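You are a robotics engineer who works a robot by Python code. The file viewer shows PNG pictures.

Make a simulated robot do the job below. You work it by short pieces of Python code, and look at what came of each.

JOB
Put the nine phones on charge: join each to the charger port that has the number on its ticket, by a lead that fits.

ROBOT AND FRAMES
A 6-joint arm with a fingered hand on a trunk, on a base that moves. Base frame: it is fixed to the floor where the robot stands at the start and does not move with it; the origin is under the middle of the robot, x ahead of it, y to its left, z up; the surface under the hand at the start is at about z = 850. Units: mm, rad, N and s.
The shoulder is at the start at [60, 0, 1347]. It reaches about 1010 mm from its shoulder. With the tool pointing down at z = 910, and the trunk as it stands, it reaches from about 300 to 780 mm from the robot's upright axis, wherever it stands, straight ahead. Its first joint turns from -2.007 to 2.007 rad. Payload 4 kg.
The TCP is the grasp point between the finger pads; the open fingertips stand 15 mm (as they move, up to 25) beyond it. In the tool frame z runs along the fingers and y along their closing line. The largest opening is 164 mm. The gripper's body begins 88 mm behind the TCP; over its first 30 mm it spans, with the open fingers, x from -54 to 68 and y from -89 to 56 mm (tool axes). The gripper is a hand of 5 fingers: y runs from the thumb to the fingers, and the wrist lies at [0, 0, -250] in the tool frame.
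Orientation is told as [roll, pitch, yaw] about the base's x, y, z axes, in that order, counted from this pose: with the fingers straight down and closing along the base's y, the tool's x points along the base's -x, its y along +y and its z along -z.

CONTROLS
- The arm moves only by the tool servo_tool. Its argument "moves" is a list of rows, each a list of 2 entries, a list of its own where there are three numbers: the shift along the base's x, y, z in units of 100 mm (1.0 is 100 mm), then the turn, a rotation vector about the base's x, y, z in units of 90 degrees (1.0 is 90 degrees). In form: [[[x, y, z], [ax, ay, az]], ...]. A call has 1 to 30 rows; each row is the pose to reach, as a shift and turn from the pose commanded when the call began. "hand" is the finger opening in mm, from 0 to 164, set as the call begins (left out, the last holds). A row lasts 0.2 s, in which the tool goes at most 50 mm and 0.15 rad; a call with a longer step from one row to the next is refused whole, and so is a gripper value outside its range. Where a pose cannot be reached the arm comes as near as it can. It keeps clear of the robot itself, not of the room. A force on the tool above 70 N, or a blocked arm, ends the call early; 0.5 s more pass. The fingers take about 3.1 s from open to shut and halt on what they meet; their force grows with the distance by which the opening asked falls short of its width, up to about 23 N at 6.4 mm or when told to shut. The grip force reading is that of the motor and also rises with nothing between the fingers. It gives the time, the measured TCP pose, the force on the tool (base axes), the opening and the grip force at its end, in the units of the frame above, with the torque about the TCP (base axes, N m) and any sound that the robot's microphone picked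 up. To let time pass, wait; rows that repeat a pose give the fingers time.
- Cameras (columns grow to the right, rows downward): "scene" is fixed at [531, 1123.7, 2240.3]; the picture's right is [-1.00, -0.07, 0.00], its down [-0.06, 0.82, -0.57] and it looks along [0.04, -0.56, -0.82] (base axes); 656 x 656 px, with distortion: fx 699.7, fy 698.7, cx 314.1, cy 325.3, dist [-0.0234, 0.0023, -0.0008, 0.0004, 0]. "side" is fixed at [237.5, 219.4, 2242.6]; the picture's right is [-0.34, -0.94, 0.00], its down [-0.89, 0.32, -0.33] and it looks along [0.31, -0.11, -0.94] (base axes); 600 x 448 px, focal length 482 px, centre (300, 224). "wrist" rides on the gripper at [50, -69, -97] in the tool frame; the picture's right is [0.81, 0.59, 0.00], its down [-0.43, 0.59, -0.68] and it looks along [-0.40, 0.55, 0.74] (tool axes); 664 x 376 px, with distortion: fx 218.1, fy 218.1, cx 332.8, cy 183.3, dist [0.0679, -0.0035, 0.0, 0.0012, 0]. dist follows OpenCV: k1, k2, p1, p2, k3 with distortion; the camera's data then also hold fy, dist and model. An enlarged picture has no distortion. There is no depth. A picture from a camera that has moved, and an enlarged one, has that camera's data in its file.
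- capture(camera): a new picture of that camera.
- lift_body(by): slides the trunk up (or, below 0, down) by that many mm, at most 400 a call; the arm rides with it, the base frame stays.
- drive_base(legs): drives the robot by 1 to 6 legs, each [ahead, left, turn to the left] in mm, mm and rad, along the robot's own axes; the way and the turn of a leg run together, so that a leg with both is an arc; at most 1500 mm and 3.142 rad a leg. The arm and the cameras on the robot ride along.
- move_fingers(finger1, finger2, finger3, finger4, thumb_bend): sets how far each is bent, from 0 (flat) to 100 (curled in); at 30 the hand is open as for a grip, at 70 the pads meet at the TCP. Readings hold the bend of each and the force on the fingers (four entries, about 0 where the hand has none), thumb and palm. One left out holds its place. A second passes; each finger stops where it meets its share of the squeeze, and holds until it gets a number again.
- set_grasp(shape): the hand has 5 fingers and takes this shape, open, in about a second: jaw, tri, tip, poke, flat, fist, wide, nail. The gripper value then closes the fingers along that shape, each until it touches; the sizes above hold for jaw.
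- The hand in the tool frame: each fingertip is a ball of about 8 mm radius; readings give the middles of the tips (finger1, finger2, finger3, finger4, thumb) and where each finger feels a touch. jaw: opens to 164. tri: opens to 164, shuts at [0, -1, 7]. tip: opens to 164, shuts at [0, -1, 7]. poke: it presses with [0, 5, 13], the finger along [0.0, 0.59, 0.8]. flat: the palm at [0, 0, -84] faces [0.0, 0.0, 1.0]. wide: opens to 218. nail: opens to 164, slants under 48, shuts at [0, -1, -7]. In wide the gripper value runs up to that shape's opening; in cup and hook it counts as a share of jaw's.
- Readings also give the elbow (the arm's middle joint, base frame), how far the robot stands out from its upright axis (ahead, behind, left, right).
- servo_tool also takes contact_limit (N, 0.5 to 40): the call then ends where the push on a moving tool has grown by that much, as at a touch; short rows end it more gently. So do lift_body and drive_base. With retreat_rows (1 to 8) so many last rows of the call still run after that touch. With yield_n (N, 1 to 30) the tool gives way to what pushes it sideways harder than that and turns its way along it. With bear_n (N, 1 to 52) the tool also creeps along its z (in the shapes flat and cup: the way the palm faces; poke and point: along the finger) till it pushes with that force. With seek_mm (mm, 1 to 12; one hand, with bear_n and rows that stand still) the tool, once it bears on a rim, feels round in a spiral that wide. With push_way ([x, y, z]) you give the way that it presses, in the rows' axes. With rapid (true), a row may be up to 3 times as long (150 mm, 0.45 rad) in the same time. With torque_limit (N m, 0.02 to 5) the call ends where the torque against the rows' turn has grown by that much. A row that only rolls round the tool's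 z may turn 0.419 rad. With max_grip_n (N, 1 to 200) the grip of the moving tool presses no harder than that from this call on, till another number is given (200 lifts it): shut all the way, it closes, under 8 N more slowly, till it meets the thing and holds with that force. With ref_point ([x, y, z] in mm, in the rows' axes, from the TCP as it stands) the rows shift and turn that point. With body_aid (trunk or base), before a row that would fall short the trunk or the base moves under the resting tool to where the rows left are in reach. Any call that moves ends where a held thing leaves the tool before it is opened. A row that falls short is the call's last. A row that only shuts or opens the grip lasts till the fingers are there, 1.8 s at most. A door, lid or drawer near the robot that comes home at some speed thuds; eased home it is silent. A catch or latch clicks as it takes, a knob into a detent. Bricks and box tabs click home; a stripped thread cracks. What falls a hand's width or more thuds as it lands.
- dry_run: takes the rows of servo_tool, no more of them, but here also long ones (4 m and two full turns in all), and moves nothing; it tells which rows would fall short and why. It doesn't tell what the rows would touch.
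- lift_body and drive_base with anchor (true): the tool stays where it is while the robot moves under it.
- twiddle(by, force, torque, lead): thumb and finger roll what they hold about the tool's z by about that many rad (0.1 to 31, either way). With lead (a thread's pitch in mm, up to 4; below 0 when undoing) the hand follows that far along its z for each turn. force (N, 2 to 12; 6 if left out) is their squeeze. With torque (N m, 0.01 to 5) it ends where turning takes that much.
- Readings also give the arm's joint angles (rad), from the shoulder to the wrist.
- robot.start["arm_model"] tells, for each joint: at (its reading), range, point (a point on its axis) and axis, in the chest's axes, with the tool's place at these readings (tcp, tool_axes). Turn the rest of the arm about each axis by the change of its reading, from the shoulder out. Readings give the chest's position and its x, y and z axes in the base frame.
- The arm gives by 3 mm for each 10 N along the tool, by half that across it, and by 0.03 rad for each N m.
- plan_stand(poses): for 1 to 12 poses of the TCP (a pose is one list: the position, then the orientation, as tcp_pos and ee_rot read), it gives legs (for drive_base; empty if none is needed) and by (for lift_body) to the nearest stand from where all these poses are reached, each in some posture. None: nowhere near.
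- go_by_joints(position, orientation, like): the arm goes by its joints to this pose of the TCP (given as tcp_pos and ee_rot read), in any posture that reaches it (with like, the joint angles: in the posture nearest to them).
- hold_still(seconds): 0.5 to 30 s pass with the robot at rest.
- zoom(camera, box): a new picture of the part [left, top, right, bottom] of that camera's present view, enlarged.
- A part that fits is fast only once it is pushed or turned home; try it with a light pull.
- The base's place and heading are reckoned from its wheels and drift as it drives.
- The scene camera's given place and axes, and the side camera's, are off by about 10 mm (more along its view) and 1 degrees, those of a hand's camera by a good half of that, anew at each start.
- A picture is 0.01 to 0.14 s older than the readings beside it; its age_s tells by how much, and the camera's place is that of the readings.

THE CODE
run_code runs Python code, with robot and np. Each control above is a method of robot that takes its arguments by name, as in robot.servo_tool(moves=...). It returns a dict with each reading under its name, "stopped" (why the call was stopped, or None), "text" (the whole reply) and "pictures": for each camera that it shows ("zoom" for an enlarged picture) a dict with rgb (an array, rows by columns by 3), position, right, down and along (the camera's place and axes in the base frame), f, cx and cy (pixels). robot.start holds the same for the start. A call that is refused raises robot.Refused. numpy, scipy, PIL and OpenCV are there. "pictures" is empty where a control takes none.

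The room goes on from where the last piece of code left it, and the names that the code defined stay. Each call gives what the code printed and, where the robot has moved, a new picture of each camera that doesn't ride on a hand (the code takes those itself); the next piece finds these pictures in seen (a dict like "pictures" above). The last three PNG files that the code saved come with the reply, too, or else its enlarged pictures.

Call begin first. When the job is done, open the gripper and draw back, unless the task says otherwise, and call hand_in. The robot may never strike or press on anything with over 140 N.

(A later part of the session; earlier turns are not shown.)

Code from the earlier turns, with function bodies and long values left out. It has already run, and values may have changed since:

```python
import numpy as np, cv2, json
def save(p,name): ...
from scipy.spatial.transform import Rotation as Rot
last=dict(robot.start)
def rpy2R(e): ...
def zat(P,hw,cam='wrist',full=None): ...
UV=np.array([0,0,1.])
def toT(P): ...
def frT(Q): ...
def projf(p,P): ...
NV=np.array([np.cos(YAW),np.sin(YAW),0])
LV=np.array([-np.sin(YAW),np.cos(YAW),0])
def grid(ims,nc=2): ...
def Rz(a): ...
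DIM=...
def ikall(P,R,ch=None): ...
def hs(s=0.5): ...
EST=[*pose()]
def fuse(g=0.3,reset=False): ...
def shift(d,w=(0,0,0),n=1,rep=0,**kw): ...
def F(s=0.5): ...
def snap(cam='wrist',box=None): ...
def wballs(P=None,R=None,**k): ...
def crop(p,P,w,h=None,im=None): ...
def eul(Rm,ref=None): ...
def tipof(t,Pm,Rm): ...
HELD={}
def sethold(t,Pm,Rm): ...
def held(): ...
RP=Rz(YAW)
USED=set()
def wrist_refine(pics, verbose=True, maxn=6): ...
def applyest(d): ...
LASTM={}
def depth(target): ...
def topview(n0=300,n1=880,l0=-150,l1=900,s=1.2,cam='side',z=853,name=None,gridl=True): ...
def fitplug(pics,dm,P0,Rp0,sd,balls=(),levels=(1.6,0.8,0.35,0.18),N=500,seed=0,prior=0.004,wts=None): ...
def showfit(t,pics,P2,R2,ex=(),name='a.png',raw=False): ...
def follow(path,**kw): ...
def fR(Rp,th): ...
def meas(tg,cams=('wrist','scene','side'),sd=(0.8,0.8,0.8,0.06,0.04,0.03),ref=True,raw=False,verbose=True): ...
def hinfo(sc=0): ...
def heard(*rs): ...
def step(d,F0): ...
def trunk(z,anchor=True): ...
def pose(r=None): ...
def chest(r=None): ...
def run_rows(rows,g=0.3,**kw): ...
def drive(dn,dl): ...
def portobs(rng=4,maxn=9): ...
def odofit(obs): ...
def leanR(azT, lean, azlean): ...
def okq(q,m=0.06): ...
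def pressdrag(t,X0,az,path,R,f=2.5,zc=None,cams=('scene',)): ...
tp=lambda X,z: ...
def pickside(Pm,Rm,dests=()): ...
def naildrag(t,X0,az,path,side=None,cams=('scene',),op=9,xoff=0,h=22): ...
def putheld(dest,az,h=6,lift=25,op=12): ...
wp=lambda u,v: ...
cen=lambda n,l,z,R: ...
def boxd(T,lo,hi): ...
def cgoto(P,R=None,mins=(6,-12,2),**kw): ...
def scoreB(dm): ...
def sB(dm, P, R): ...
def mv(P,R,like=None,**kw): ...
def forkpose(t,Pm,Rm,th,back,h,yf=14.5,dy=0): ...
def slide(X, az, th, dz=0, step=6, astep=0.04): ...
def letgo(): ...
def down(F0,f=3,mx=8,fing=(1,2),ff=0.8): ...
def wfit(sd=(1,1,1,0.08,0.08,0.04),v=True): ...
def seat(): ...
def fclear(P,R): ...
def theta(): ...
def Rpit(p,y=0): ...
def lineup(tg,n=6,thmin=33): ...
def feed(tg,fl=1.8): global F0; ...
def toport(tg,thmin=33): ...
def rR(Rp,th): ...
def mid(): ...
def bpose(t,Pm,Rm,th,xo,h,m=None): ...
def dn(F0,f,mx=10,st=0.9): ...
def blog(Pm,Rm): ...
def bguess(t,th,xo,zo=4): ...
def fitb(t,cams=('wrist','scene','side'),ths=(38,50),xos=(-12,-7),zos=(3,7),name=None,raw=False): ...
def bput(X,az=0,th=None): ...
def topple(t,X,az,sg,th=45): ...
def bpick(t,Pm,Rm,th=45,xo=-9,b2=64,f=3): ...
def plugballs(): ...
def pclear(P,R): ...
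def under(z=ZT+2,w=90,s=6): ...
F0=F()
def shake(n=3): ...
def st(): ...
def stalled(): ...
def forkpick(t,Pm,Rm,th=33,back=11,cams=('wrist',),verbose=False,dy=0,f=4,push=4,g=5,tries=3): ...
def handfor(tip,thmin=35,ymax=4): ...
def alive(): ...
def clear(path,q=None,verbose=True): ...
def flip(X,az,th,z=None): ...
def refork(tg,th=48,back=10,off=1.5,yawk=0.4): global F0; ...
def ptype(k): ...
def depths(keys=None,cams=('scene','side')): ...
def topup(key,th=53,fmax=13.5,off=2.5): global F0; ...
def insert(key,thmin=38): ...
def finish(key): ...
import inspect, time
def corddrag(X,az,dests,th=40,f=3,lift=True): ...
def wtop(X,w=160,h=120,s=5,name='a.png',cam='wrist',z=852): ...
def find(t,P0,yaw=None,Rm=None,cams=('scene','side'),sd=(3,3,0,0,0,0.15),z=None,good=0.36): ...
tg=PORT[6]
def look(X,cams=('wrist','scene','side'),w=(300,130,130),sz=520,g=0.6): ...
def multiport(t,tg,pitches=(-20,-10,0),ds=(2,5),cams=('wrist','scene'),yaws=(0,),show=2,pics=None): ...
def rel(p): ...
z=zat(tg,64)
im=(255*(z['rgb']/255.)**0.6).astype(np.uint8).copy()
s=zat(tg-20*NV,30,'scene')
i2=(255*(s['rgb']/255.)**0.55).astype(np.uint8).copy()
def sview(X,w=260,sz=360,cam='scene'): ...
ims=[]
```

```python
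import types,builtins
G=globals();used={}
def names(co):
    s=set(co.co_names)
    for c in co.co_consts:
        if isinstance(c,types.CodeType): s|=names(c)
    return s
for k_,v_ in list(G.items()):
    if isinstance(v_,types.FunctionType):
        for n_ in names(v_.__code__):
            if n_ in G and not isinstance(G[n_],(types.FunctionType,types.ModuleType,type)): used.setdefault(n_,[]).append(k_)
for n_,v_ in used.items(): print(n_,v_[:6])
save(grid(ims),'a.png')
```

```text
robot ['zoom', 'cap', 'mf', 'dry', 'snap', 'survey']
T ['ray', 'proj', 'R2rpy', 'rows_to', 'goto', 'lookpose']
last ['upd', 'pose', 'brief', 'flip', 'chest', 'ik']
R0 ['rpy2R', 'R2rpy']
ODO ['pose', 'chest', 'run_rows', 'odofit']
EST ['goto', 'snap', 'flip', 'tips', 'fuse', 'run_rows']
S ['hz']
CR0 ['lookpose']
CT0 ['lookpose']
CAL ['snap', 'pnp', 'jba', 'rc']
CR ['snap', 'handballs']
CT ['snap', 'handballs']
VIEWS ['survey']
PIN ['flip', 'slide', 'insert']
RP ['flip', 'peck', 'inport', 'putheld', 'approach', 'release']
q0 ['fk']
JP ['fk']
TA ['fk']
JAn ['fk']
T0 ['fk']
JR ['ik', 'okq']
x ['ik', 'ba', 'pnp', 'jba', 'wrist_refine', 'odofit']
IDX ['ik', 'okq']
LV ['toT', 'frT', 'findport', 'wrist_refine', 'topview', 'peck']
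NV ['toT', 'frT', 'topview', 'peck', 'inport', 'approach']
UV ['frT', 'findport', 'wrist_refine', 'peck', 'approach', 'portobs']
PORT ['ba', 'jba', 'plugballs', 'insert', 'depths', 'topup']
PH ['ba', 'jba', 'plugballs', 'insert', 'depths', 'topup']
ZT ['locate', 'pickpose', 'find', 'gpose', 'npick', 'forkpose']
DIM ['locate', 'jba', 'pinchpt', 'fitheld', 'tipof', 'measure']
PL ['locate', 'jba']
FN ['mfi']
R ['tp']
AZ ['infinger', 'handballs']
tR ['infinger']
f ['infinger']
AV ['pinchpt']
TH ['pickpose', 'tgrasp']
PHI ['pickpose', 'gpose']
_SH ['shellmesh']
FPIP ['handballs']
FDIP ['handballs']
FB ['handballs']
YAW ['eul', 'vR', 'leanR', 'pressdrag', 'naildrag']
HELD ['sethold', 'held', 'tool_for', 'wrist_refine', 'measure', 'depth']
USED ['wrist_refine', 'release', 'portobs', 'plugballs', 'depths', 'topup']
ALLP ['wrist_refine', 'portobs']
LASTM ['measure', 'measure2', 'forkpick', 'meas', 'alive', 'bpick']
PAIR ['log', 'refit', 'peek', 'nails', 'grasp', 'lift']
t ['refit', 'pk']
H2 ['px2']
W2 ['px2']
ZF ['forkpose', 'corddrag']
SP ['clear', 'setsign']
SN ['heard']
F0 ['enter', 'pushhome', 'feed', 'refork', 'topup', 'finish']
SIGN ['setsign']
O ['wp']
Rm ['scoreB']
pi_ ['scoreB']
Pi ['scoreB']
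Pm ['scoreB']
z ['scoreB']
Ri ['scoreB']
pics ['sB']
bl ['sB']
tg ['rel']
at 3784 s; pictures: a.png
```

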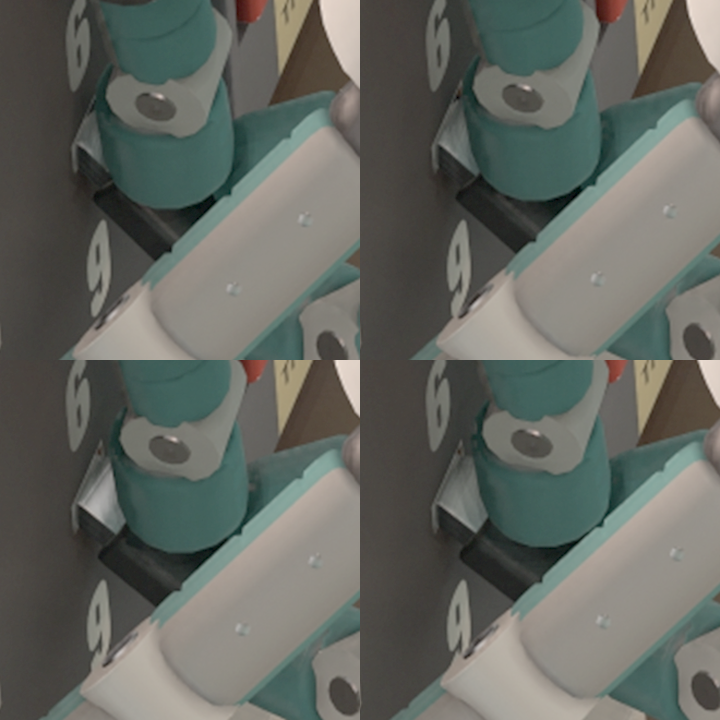

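```python
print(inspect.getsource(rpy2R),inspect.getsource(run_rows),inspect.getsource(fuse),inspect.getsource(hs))
R0=np.diag([-1.,1.,-1.])
PROT={k:(G[k].copy() if hasattr(G[k],'copy') else G[k]) for k in ['R0','S','PIN','RP','q0','JP','TA','JAn','T0','JR','IDX','LV','NV','UV','ZT','ZF','YAW','CR','CT','FB','AZ']}
def chk():
    for k,v in PROT.items():
        try: same=np.shape(G[k])==np.shape(v) and np.allclose(G[k],v)
        except Exception: same=type(G[k])==type(v)
        if not same: print('RESTORED',k);G[k]=v
Pq,Rq=pose()[:2] if isinstance(pose(),tuple) else (None,None)
print(toT(Pq)-toT(tg),eul(Rq),toT(EST[0])-toT(tg),eul(EST[1]))
save(grid(ims),'a.png')
```

```text
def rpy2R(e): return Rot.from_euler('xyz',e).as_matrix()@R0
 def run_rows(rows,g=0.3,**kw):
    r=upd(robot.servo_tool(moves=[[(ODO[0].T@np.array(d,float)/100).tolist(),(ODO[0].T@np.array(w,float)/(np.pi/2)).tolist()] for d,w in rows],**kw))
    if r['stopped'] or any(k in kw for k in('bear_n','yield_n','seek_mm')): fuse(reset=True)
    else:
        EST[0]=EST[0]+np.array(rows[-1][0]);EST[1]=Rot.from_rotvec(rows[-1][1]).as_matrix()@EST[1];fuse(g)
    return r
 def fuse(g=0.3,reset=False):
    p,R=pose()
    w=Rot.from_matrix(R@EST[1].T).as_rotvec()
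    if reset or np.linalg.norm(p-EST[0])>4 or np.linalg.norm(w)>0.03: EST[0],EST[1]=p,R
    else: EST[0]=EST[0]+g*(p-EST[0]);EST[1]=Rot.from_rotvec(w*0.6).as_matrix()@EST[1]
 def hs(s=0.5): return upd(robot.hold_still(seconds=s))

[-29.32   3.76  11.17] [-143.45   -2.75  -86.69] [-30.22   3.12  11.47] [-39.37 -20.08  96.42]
at 3784 s; pictures: a.png
```

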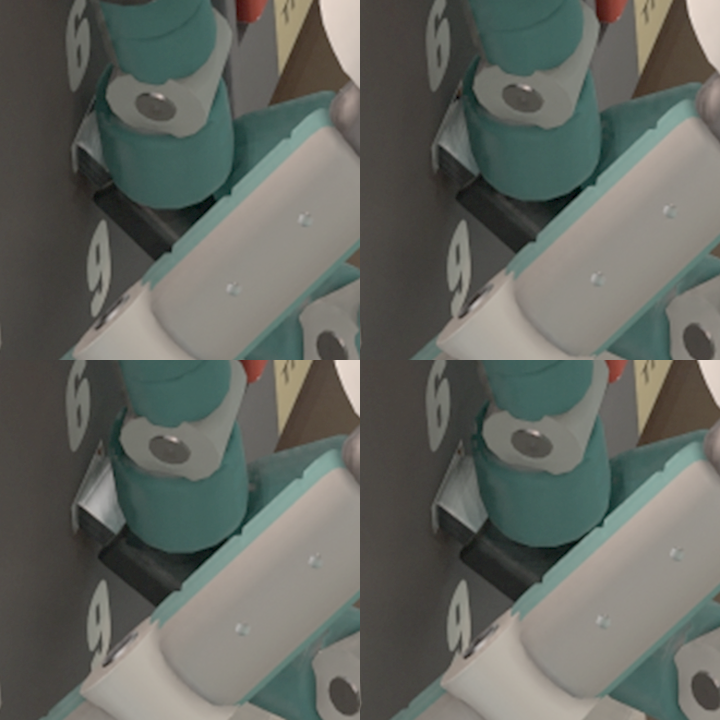

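```python
fuse(reset=True)
def step2(d,dth=0,dyaw=0,p=None):
    # shift point p (tool frame) by d (T frame), tilting the hand about it
    p=np.array(last['fingertips'][2] if p is None else p,float);w=-LV*np.radians(dth)+UV*np.radians(dyaw);c=EST[1]@p
    r=shift(frT(d)+c-Rot.from_rotvec(w).as_matrix()@c,w,rep=1,g=0.0);Fm=toT(F(0.5)-F0);h=heard(r,last);print(np.round(d,1),'F',Fm.round(1),last['finger forces'][:5],h,r['stopped'] or '');return Fm,h,r
print(eul(fR(RP,38)),eul(Rot.from_rotvec(-LV*np.radians(6)).as_matrix()@fR(RP,38)),eul(fR(RP,44)))
ims=[]
for k in range(4):
    Fm,h,r=step2([-0.4,-0.3,2.0],dth=1.5);print(rel(last['fingertips'][2]),last['fingertips'][1:3],last['touch'][2] and rel(last['touch'][2]))
    ims.append(sview(tg-15*NV-8*UV,w=330))
    if last['finger forces'][2]<2.5: break
save(grid(ims),'a.png')
```

```text
[-142.    0.  -90.] [-136.   -0.  -90.] [-136.    0.  -90.]
[-0.4 -0.3  2. ] F [-4.5  1.9 -3.2] [4.2, 0.0, 0.0, 0.6, 0.0] [] 
[-34.1   9.7   4. ] [[6.2, 7.4, 5.5], [-6.9, 8.4, 4.9]] None
at 3786 s; pictures: scene, side, a.png
```

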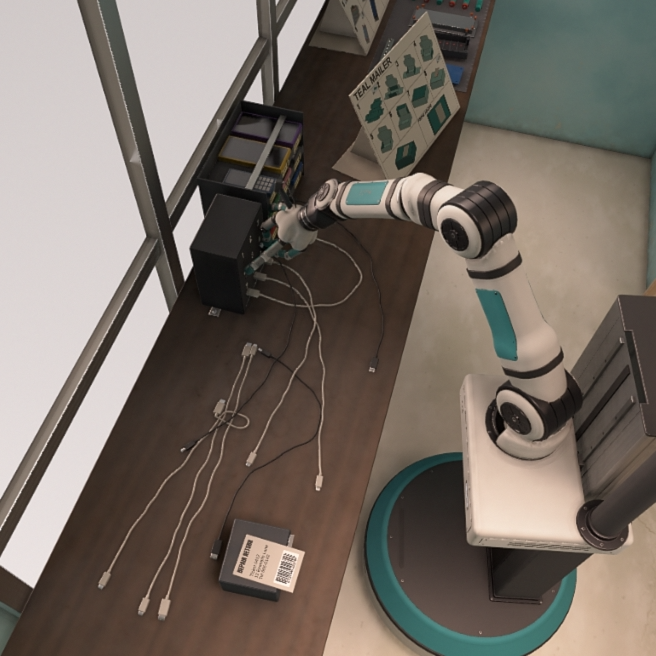

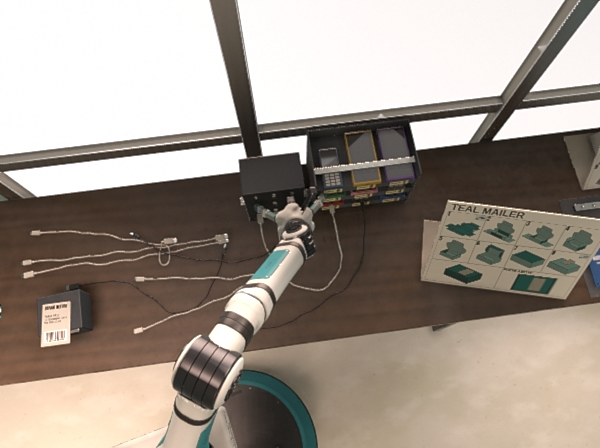

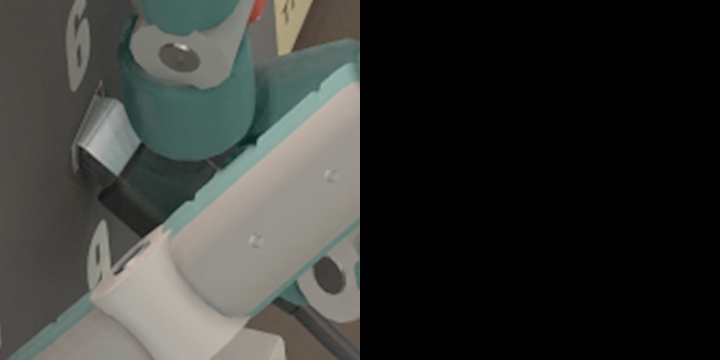

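```python
shift(frT([-10,0,6]),n=3,rep=1,g=0.1);shift([0,0,0],rep=2,hand=30);hs()
R=fR(RP,42);cgoto(EST[0]+frT([-18,-2,8]),R,step=5,astep=0.03,mins=(6,-12,-12));hs();st()
applyest(wrist_refine(None,True))
res,ims=multiport('A',tg,pitches=(-40,-28,-16),ds=(2.5,),cams=('wrist','scene','side'),show=1)
save(grid([(255*(i/255.)**0.6).astype(np.uint8) for i in ims]),'a.png');save(np.hstack(look(tg-18*NV-10*UV,w=(370,330,330))),'b.png')
```

```text
[0.0, 62.0, 62.0, 0.0, 63.0] [[13.6, 19.4, 6.6], [-14.3, 18.9, 6.7]] [0.4, -23.2, 6.7] [0.1, 0.0] 0.0 28.9
ports [('c', 3), ('c', 1)] corr [0.9  0.11 0.22] [-0.6  0.2  0.1] res [-0. -0.  0. -0.]
-40 2.5 tip [ 1.3 -1.   0. ] [  8.8 -33.1 -10.8] 0.43
-28 2.5 tip [ 1.4 -1.   0. ] [  8.3 -32.7 -10.7] 0.42
-16 2.5 tip [ 1.   0.1 -1.8] [ 15.2 -11.5  -0. ] 0.23
at 3790 s; pictures: scene, side, a.png, b.png
```

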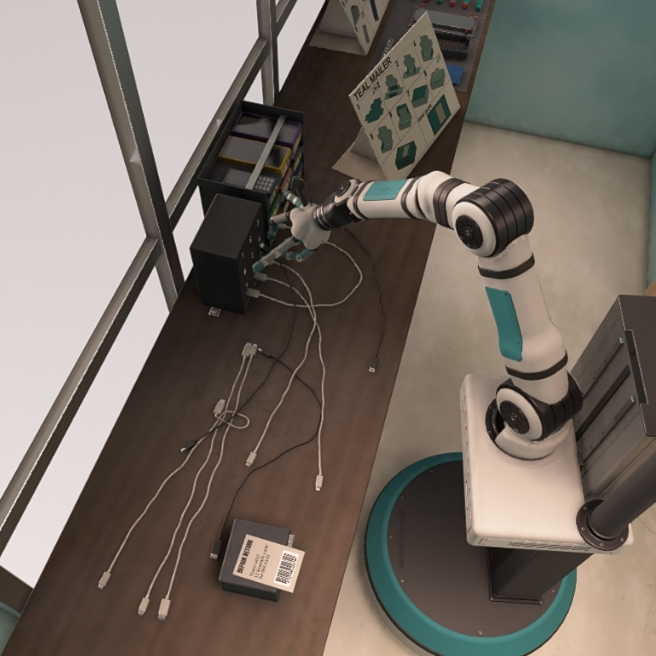

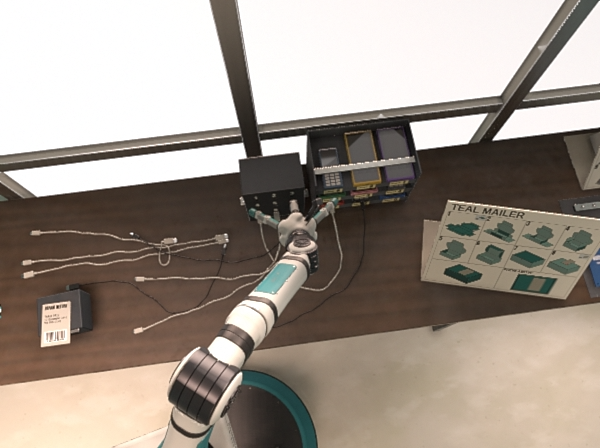

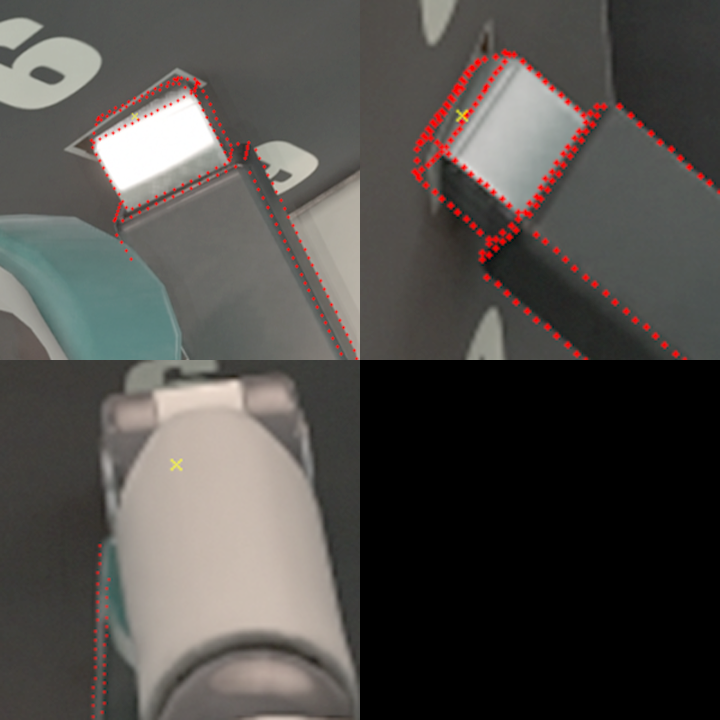

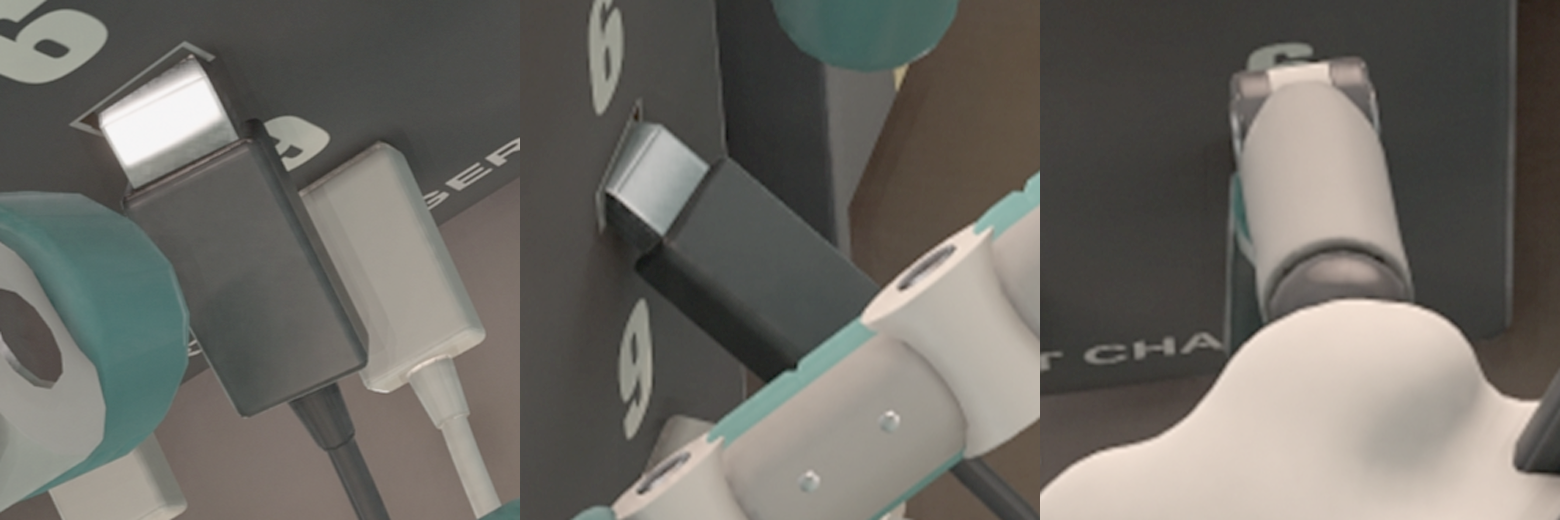

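```python
sc_,Pm,Rm=res[0]
R=fR(RP@Rz(np.radians(-7)),68);C=Pm-Rm[:,0]*(14+10.5)+Rm[:,2]*1.5;P=C-R@np.array([0,8.5,5])
print(toT(C)-toT(tg),np.round(clear([(P,R)],verbose=False)),[q.round(2) for q in ikall(P,R)],np.round(last['joint angles'],2))
shift([0,0,0],rep=1,hand=34,max_grip_n=5)
cgoto(P+Rm[:,2]*26,R,step=6,astep=0.04,mins=(6,-12,-2));hs();applyest(wrist_refine(None,True))
res,ims=multiport('A',tg,pitches=(-33,),ds=(1.5,),yaws=(-11,),cams=('wrist','scene'),show=1)
save(grid([(255*(i/255.)**0.6).astype(np.uint8) for i in ims]),'a.png');save(np.hstack(look(tg-28*NV-15*UV,w=(370,400,400))),'b.png')
```

```text
[-38.77   6.34 -24.79] [282.  55.  10.] [array([ 0.87,  0.68,  0.  ,  1.98, -0.72, -0.79, -2.81]), array([0.87, 0.68, 0.  , 1.98, 2.42, 0.79, 0.33])] [ 0.88  0.51  0.    1.79 -2.02 -0.47 -1.6 ]
ports [('c', 3), ('c', 1)] corr [-0.19  0.61 -1.29] [ 1.   0.2 -0.6] res [ 0.  0. -0. -0.]
-33 1.5 tip [ 1.4 -1.  -0.1] [  9.2 -32.5 -10.7] 0.43
at 3794 s; pictures: scene, side, a.png, b.png
```

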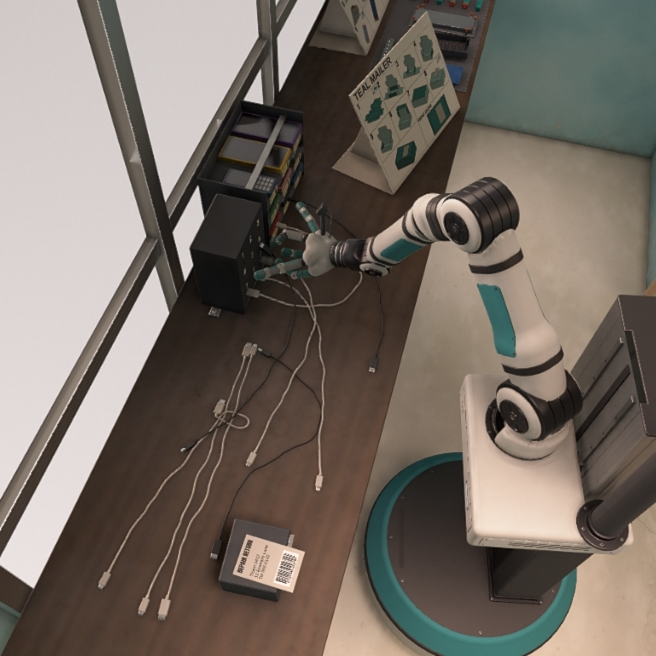

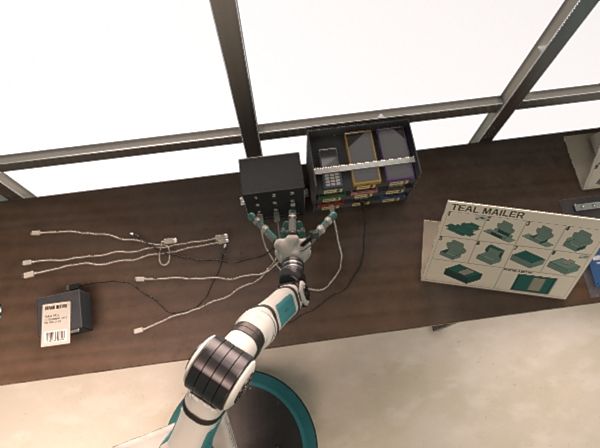

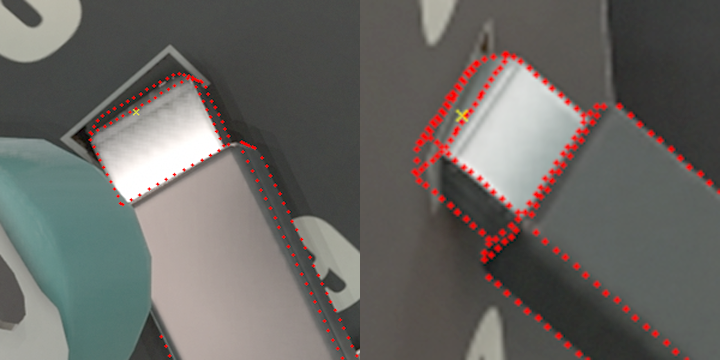

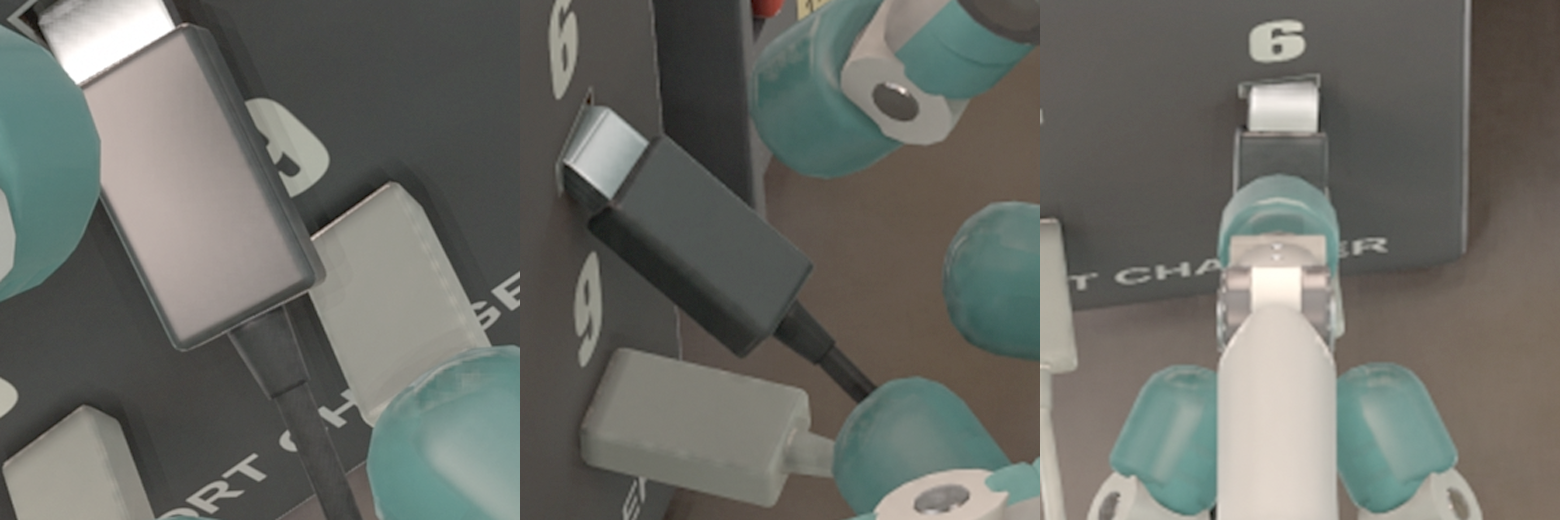

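```python
sc_,Pm,Rm=res[0]
C=Pm-Rm[:,0]*(14+10.5)+Rm[:,2]*1.0;P=C-R@np.array([0,8.5,5])
cgoto(P,R,step=5,g=0.1,mins=(6,-12,-2));hs();sethold('A',Pm,Rm);F0=F()
for w in(22,15,10,6): shift([0,0,0],rep=1,hand=w,g=0,max_grip_n=5);hs();st()
applyest(wrist_refine(None,True))
res,ims=multiport('A',tg,pitches=(-33,-22),ds=(1.5,),yaws=(-11,),cams=('wrist','scene'),show=1)
sethold('A',res[0][1],res[0][2]);hinfo();seat()
save(grid([(255*(i/255.)**0.6).astype(np.uint8) for i in ims]),'a.png');save(np.hstack(look(tg-28*NV-15*UV,w=(370,400,400))),'b.png')
```

```text
[0.0, 64.0, 64.0, 0.0, 65.0] [[11.4, 15.4, 6.5], [-11.3, 15.6, 6.9]] [-0.5, -19.2, 7.0] [0.0, 0.0] 0.1 21.1
    [0.0, 66.0, 66.0, 9.0, 67.0] [[10.2, 13.3, 5.9], [-9.2, 12.5, 7.4]] [0.2, -16.3, 7.1] [0.0, 0.0] 0.1 13.9
    [11.0, 67.0, 68.0, 16.0, 68.0] [[8.3, 11.0, 5.9], [-8.0, 10.3, 6.3]] [-0.6, -10.0, 4.6] [0.8, 0.5] 3.4 11.1
    [18.0, 68.0, 68.0, 23.0, 68.0] [[8.1, 10.2, 6.1], [-7.7, 10.2, 6.6]] [0.2, -9.4, 5.0] [1.3, 1.5] 5.1 10.2
ports [('c', 2), ('c', 1)] corr [-0.73 -0.1   0.64] [ 0.7 -1.   1.8] res [ 0.  -0.  -0.   0.1]
-33 1.5 tip [ 1.1 -0.8  0.3] [  5.  -29.8 -10.5] 0.49
-22 1.5 tip [ 0.9 -1.1 -0.2] [  5.2 -23.6 -14.6] 0.41
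held [  0.9 -11.   19.7] rear [ 0.2 -0.1 11. ] theta 38.7 rel rpy [ 3.1  0.  -3. ] world [  5.  -29.8 -10.5] 0
   fingers behind face 10.9, above axis -2.8, side 0.7 [1.3, 1.5]
at 3803 s; pictures: scene, side, a.png, b.png
```

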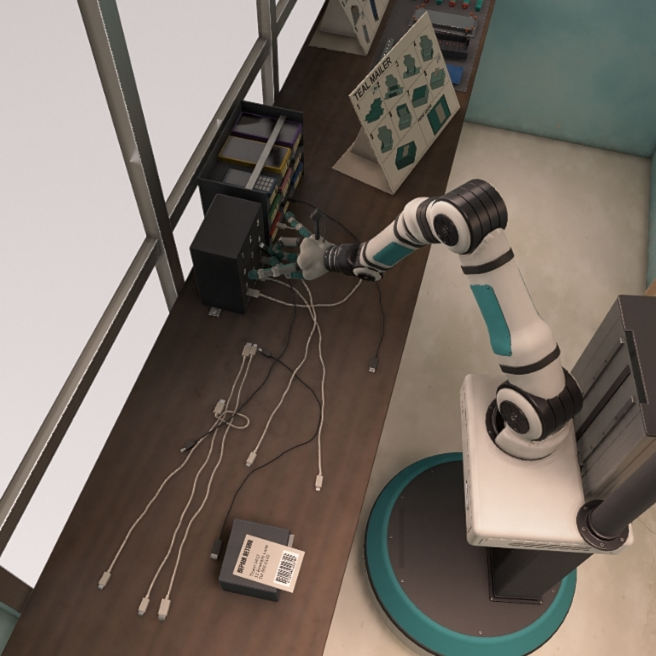

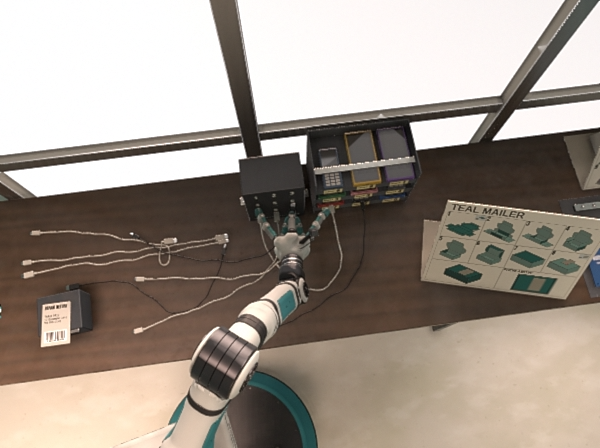

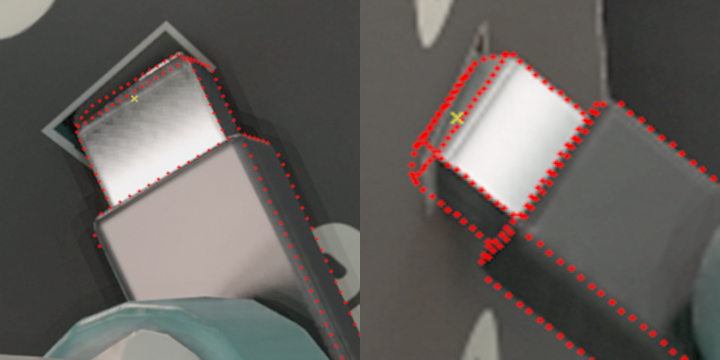

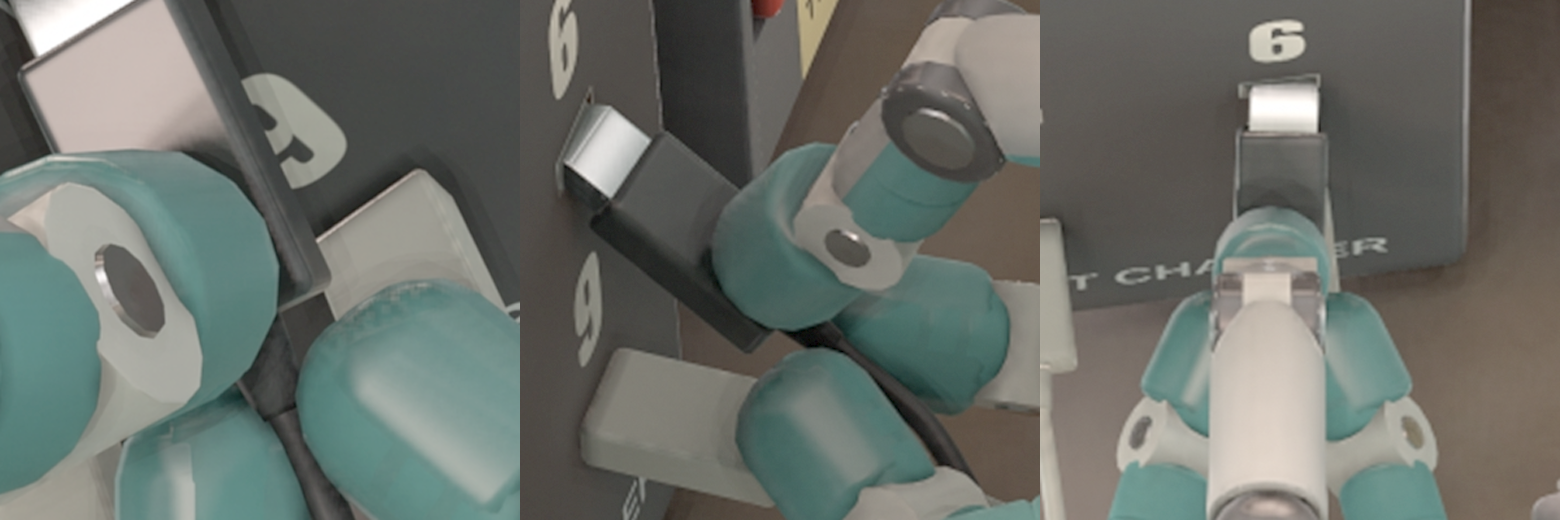

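```python
def inport(t,tg,d0=3,cams=('wrist','scene'),raw=False,ref=True,e0=None,Rp=None):
    if ref: applyest(wrist_refine(None,False))
    D=DIM[t];c=tg-10*NV;Lt=D['l']+D['L'];starts=[]
    pics=[zat(c,{'wrist':56,'scene':24,'side':24}[k],k) for k in cams]
    bl=wballs()[:-2]+[(tg+NV*4.5+LV*y,4.5) for y in(-5,0,5)]+[(tg+NV*9+LV*y,5) for y in(-5,0,5)]
    if e0 is not None: starts.append((d0,np.array(e0,float)))
    if HELD and 'P' in HELD and d0<D['l']-1:
        Pm,Rm=held();v=toT(tg)-toT(Pm-Rm[:,0]*D['L']/2);ro=np.clip(eul(Rm)[0],-6,6)
        starts.append((d0,np.array([ro,-np.degrees(np.arctan2(v[2],Lt-d0)),np.degrees(np.arctan2(v[1],Lt-d0))])))
    starts+=[(d0,np.zeros(3)),(d0,np.array([0,-9.,0])),(min(D['l'],d0+3) if d0<5 else d0-3,np.array([0,-3.,0]))];res=[]
    for k,(d,e) in enumerate(starts):
        Rs=(RP if Rp is None else Rp)@Rot.from_euler('xyz',e,degrees=True).as_matrix();Pm=tg+Rs[:,0]*d-Rs[:,0]*(D['l']+D['L']/2)
        P2,R2,sc,mu=fitplug(pics,D,Pm,Rs,(1.6,0.7,0.7,0.05,0.07,0.05),balls=bl,levels=(0.7,0.4,0.25,0.18),N=220,prior=0.001)
        tp=toT(tipof(t,P2,R2))-toT(tg);res.append((sc-0.05*max(0,np.abs(tp[1:]).max()-1.0),P2,R2))
        if k>=1 and max(r[0] for r in res)>0.42: break
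    sc,P2,R2=max(res,key=lambda r:r[0]);LASTM['psc']=sc
    HELD['t']=t;sethold(t,P2,R2);print('  in port: tip',depth(tg).round(1),'rpy',eul(R2).round(1),[round(r[0],2) for r in res],'rear',(HELD['P']-HELD['R'][:,0]*D['L']/2).round(1))
    return showfit(t,pics,P2,R2,[tg],None,raw)
shift(frT([-5,0.6,-1.5]),n=3,rep=1,g=0.1);hs();st()
P,R,Rp=handfor(tg-7*NV,42);print(eul(Rp),np.round(clear([(P,R)],verbose=False)))
tip0=tipof('A',*held());pt=EST[1].T@(tip0-EST[0]);w_=Rot.from_matrix(R@EST[1].T).as_rotvec();path=[]
for k in range(1,17):
    Rk=Rot.from_rotvec(w_*k/16).as_matrix()@EST[1];path.append((tip0+(tg-7*NV-tip0)*k/16-Rk@pt,Rk))
print(np.round(clear(path,verbose=False)));follow(path);hs();st()
ims=meas(tg,cams=('wrist','scene'),sd=(1.2,1,1.5,0.12,0.1,0.06),verbose=False);hinfo();seat()
save(grid([(255*(i/255.)**0.6).astype(np.uint8) for i in ims]),'a.png')
```

```text
[18.0, 68.0, 69.0, 23.0, 68.0] [[8.0, 9.6, 6.0], [-7.7, 7.6, 5.8]] [0.0, -7.4, 4.3] [1.2, 1.1] 5.2 10.1
[ 0.   -3.27 -0.  ] [302.  95.  12.]
[298.  61.  11.]
    [18.0, 69.0, 69.0, 23.0, 68.0] [[7.0, 7.8, 6.0], [-8.0, 7.1, 5.9]] [1.0, -6.2, 3.6] [1.1, 1.0] 4.7 9.5
tip [ -5.14   1.1  -10.19] rpy [ 2.8 10.7 -0.5] sc 0.31 held [ 0.6 -9.1 24.4]
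held [ 0.6 -9.1 24.4] rear [ 0.  -0.6 13.3] theta 52.5 rel rpy [ 6.6  0.  -2.3] world [ 2.8 10.7 -0.5] 0
   fingers behind face 10.8, above axis -1.9, side 0.1 [1.1, 1.0]
at 3809 s; pictures: scene, side, a.png
```

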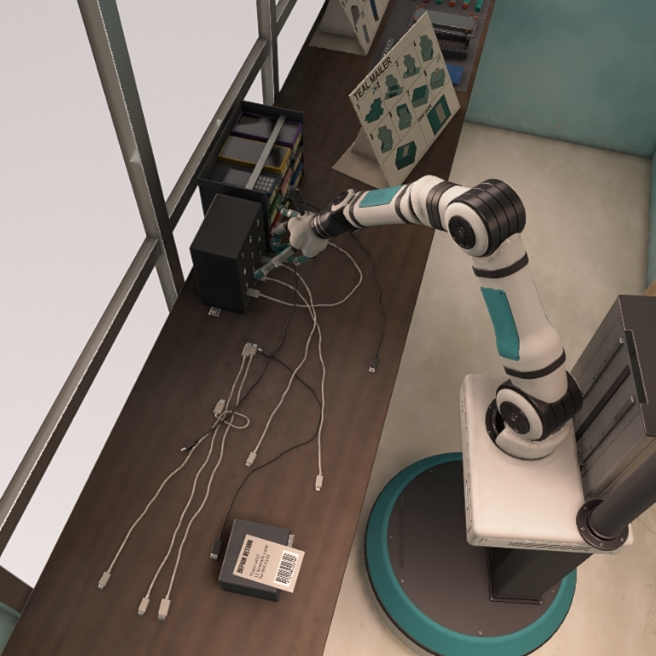

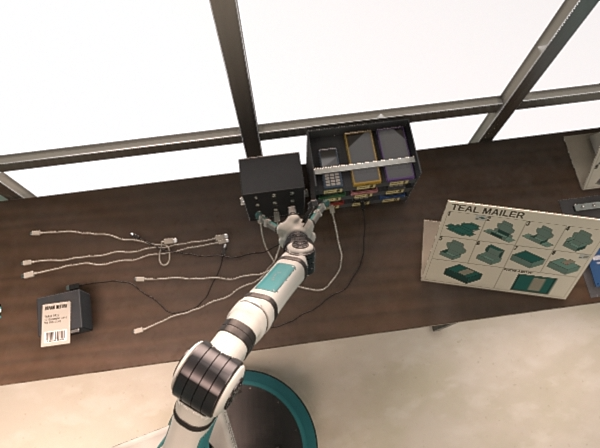

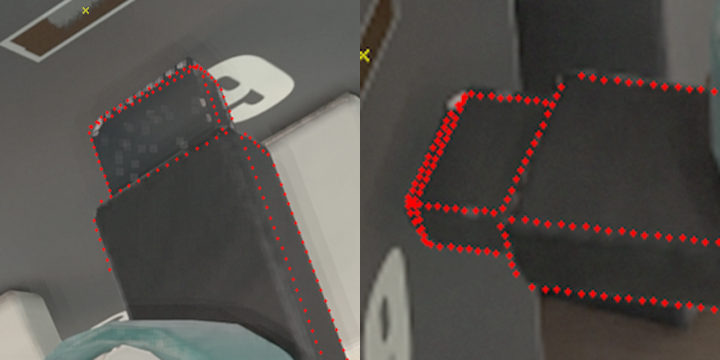

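```python
shift(frT([-7,0,3]),n=2,rep=1)
ok,ims=toport(tg,40);print(ok);st()
save(grid([(255*(i/255.)**0.6).astype(np.uint8) for i in ims]),'a.png')
```

```text
tip [-14.33  -0.49   0.68] rpy [-7.3  0.4  0.1] sc 0.43 held [ 0.6 -9.5 24.4]
held [ 0.6 -9.5 24.4] rear [ 0.  -1.1 13.2] theta 52.9 rel rpy [-0.7  0.  -2.4] world [-7.3  0.4  0.1] 0
   fingers behind face 10.9, above axis -2.4, side -0.1 [1.0, 1.0]
tip [-5.7   0.25 -0.93] rpy [-1.2  0.6 -0.6] sc 0.34 held [ 0.6 -9.6 24.2]
tip [-3.67  0.25 -0.41] rpy [-0.6  0.3 -0.4] sc 0.33 held [ 0.6 -9.4 24.4]
[3.7 0.  0. ] F [ 0.2 -0.6  0.2] [0.0, 1.1, 0.9, 0.0, 0.4] [] 
[1.3 0.  0. ] F [-1.  -0.2  0.2] [0.0, 1.4, 1.1, 0.1, 0.7] [] 
[1.3 0.  0. ] F [-2.5 -0.4  0.4] [0.0, 1.5, 1.3, 0.1, 0.6] [] 
  in port: tip [ 1.4 -0.3  0. ] rpy [-1.   1.1 -0.2] [0.36, 0.36, 0.36, np.float64(0.19), 0.35] rear [-0.2 -1.  12.4]
True
    [18.0, 69.0, 69.0, 23.0, 68.0] [[7.0, 7.8, 6.0], [-8.0, 7.1, 5.9]] [1.0, -6.2, 3.6] [1.5, 1.3] 4.8 9.5
at 3818 s; pictures: scene, side, a.png
```

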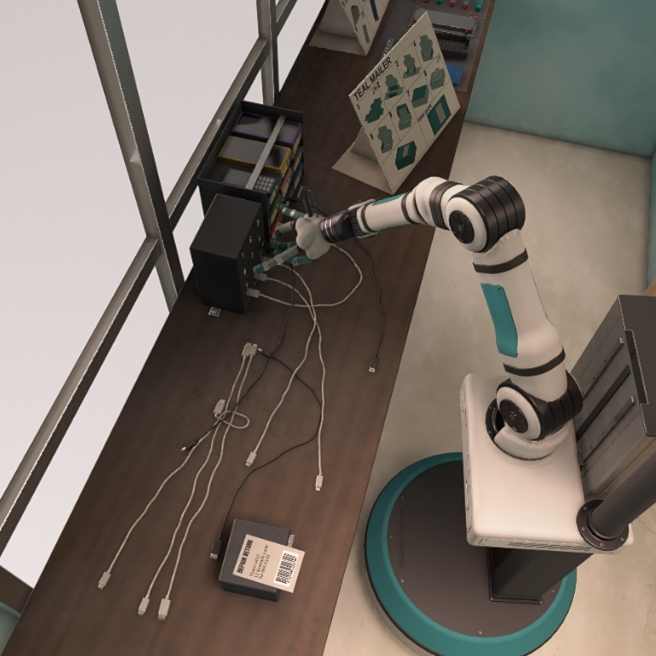

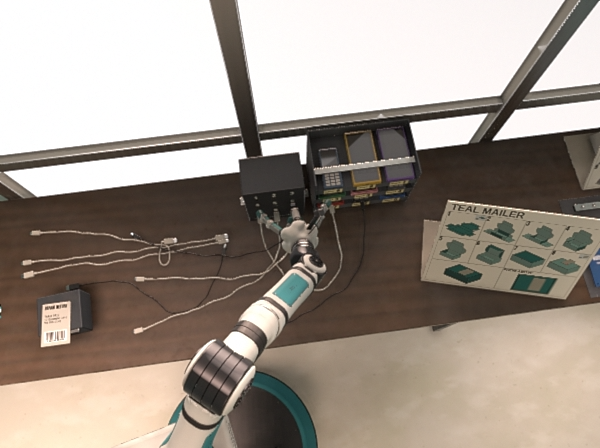

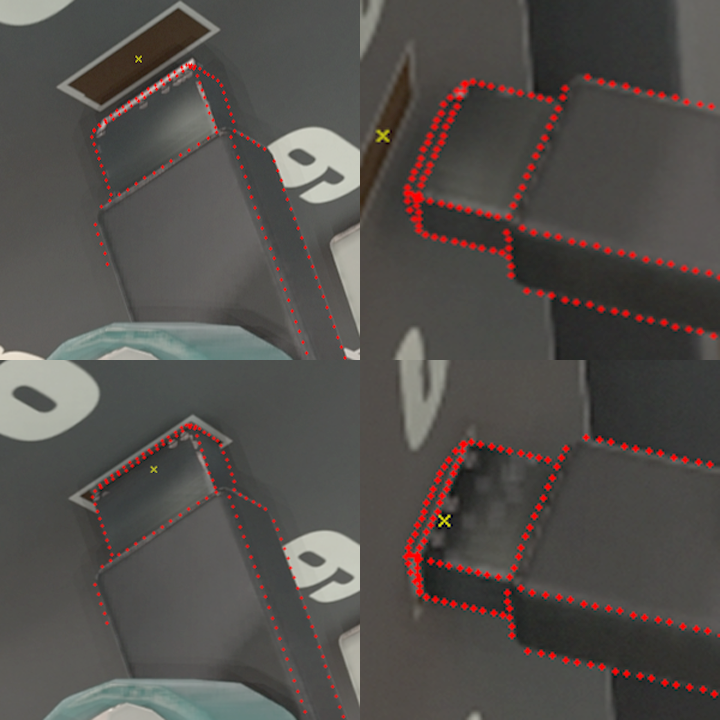

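```python
def br(ims): return [(255*(i/255.)**0.6).astype(np.uint8) for i in ims]
def pushhome(tg,fmax=15,n=7,cams=('wrist','scene')):
    t=HELD['t'];Lr=DIM[t]['L']+DIM[t]['l']-2;ims=[]
    for k in range(n):
        d=depth(tg);e=eul(held()[1]);Fm=toT(F(0.5)-F0)
        dl=np.clip(np.radians(e[2])*Lr,-2.5,2.5);dz=np.clip(-np.radians(e[1])*Lr,-3,3)
        adv=0 if Fm[0]<-fmax else (3 if max(abs(e[1]),abs(e[2]))<5 else 1)
        hh=[]
        for j in range(2):
            Fm,h,r=step([adv/2,dl/2,dz/2+adv*0.12],F0);hh+=h
            if h: break
        ims=inport(t,tg,DIM[t]['l'] if hh else max(2,d[0]+0.5),cams=cams)
        if hh: return True,ims
        ff=last['finger forces']
        if max(ff[1:3])<0.3 or adv==0 and max(abs(e[1]),abs(e[2]))<3: break
        if LASTM['psc']<0.25 or Fm[0]<-6 and (min(ff[1:3])<0.2*max(ff[1:3]) or depth(tg)[0]<2.3 and Fm[0]<-9): print('pause');break
    return False,ims
ok,ims=finish(('c',6));print(ok);st()
save(grid(br(ims)),'a.png')
```

```text
[ 1.5 -0.1  0. ] F [-2.2 -0.3 -0. ] [0.1, 1.5, 1.3, 0.0, 0.7] [] 
[ 1.5 -0.1  0. ] F [-4.4 -0.3  0.2] [0.1, 1.9, 1.6, 0.0, 1.0] [] 
  in port: tip [ 1.5 -0.3 -0.1] rpy [-1.   0.5 -0.2] [0.32, 0.32, 0.24, 0.29] rear [-0.3  0.2 11.3]
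[ 1.5 -0.1  0.2] F [-6.4 -0.6  0. ] [0.0, 2.1, 2.0, 0.1, 1.0] [] 
[ 1.5 -0.1  0.2] F [-6.3 -0.3  0.7] [0.1, 2.2, 2.2, 0.1, 1.7] [] 
  in port: tip [3.7 0.1 0. ] rpy [-0.7  2.3  0.9] [0.29, 0.29, np.float64(0.15), 0.28] rear [-0.2  0.6 10.7]
[ 1.5  0.3 -0.3] F [-6.2 -0.   0.7] [0.0, 2.4, 2.3, 0.1, 2.2] [] 
[ 1.5  0.3 -0.3] F [-8.2 -0.7  0.3] [0.0, 3.5, 3.4, 0.0, 2.0] [] 
  in port: tip [4.2 0.2 0.4] rpy [-1.1 -0.1  1. ] [0.31, 0.31, 0.28, 0.31] rear [-0.2  1.9  9.6]
[1.5 0.3 0.4] F [-8.9 -0.5  0.3] [0.0, 4.9, 3.8, 0.0, 1.4] [] 
[1.5 0.3 0.4] F [-9.9 -0.6  0.1] [0.1, 5.7, 4.4, 0.1, 1.2] [] 
  in port: tip [ 4.8  0.1 -0.1] rpy [ 0.9  1.4 -0.3] [0.29, 0.29, np.float64(0.13), np.float64(0.29)] rear [-0.2  2.2  9.2]
[ 1.5 -0.1 -0.1] F [-11.1  -0.7  -0.6] [0.1, 6.7, 5.3, 0.0, 0.7] [] 
[ 1.5 -0.1 -0.1] F [-8.8 -0.6 -0.1] [0.0, 6.3, 4.1, 0.0, 0.6] ['heard: snap'] 
  in port: tip [ 8.3  0.1 -0.3] rpy [-0.6  1.8 -1.5] [np.float64(0.34), np.float64(0.24), 0.36] rear [-0.3  2.6  9.7]
home True
[1.4 0.  0.3] F [-8.9 -1.4  0.3] [0.0, 5.9, 4.5, 0.1, 0.8] [] 
[1.4 0.  0.3] F [-13.   -1.4  -0.2] [0.1, 7.8, 5.9, 0.0, 0.5] [] 
  in port: tip [ 9.5  0.1 -0.3] rpy [-0.  -0.2 -0.6] [0.37, 0.36, 0.36] rear [ 0.5 10.  36.5]
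[]
True
    [0.0, 64.0, 64.0, 0.0, 64.0] [[12.1, 17.1, 6.9], [-12.6, 16.4, 5.7]] [-0.1, -21.2, 6.1] [0.0, 0.0] 0.0 24.7
at 3841 s; pictures: scene, side, a.png
```

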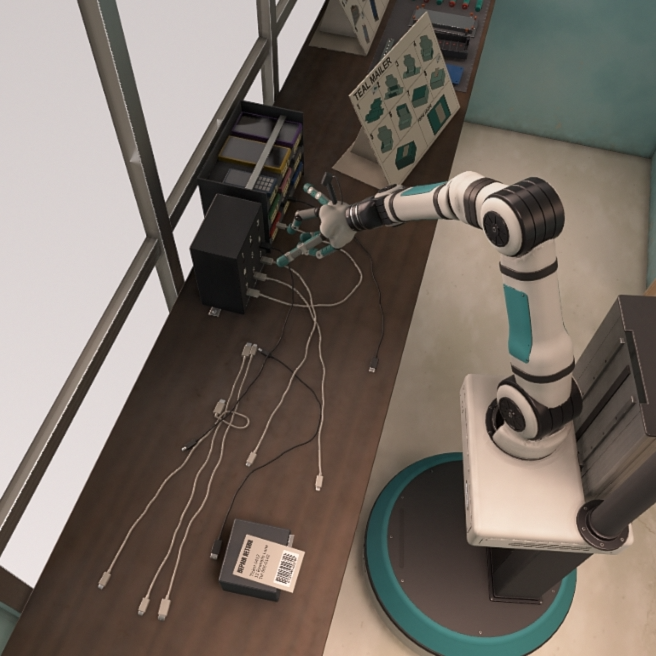

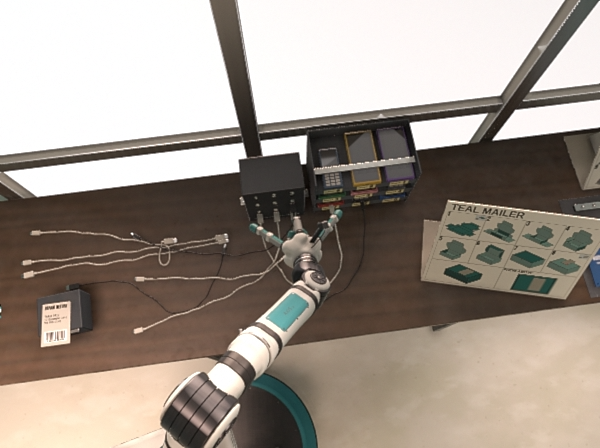

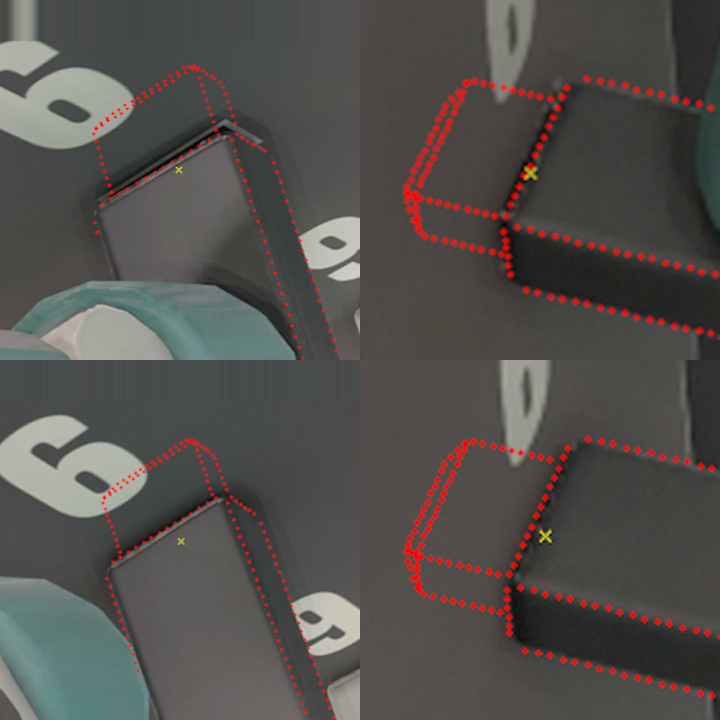

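```python
chk();cgoto(frT([480,150,1060]),fR(RP,40),step=25);hs()
topview(300,860,-150,1100,s=1.15,cam='side',name='a.png'); topview(300,860,-150,1100,s=1.15,cam='scene',name='b.png'); print(USED)
```

```text
{('c', 6), ('c', 9), ('c', 8), ('p', 2), ('c', 7), ('p', 7)}
at 3844 s; pictures: scene, side, a.png, b.png
```

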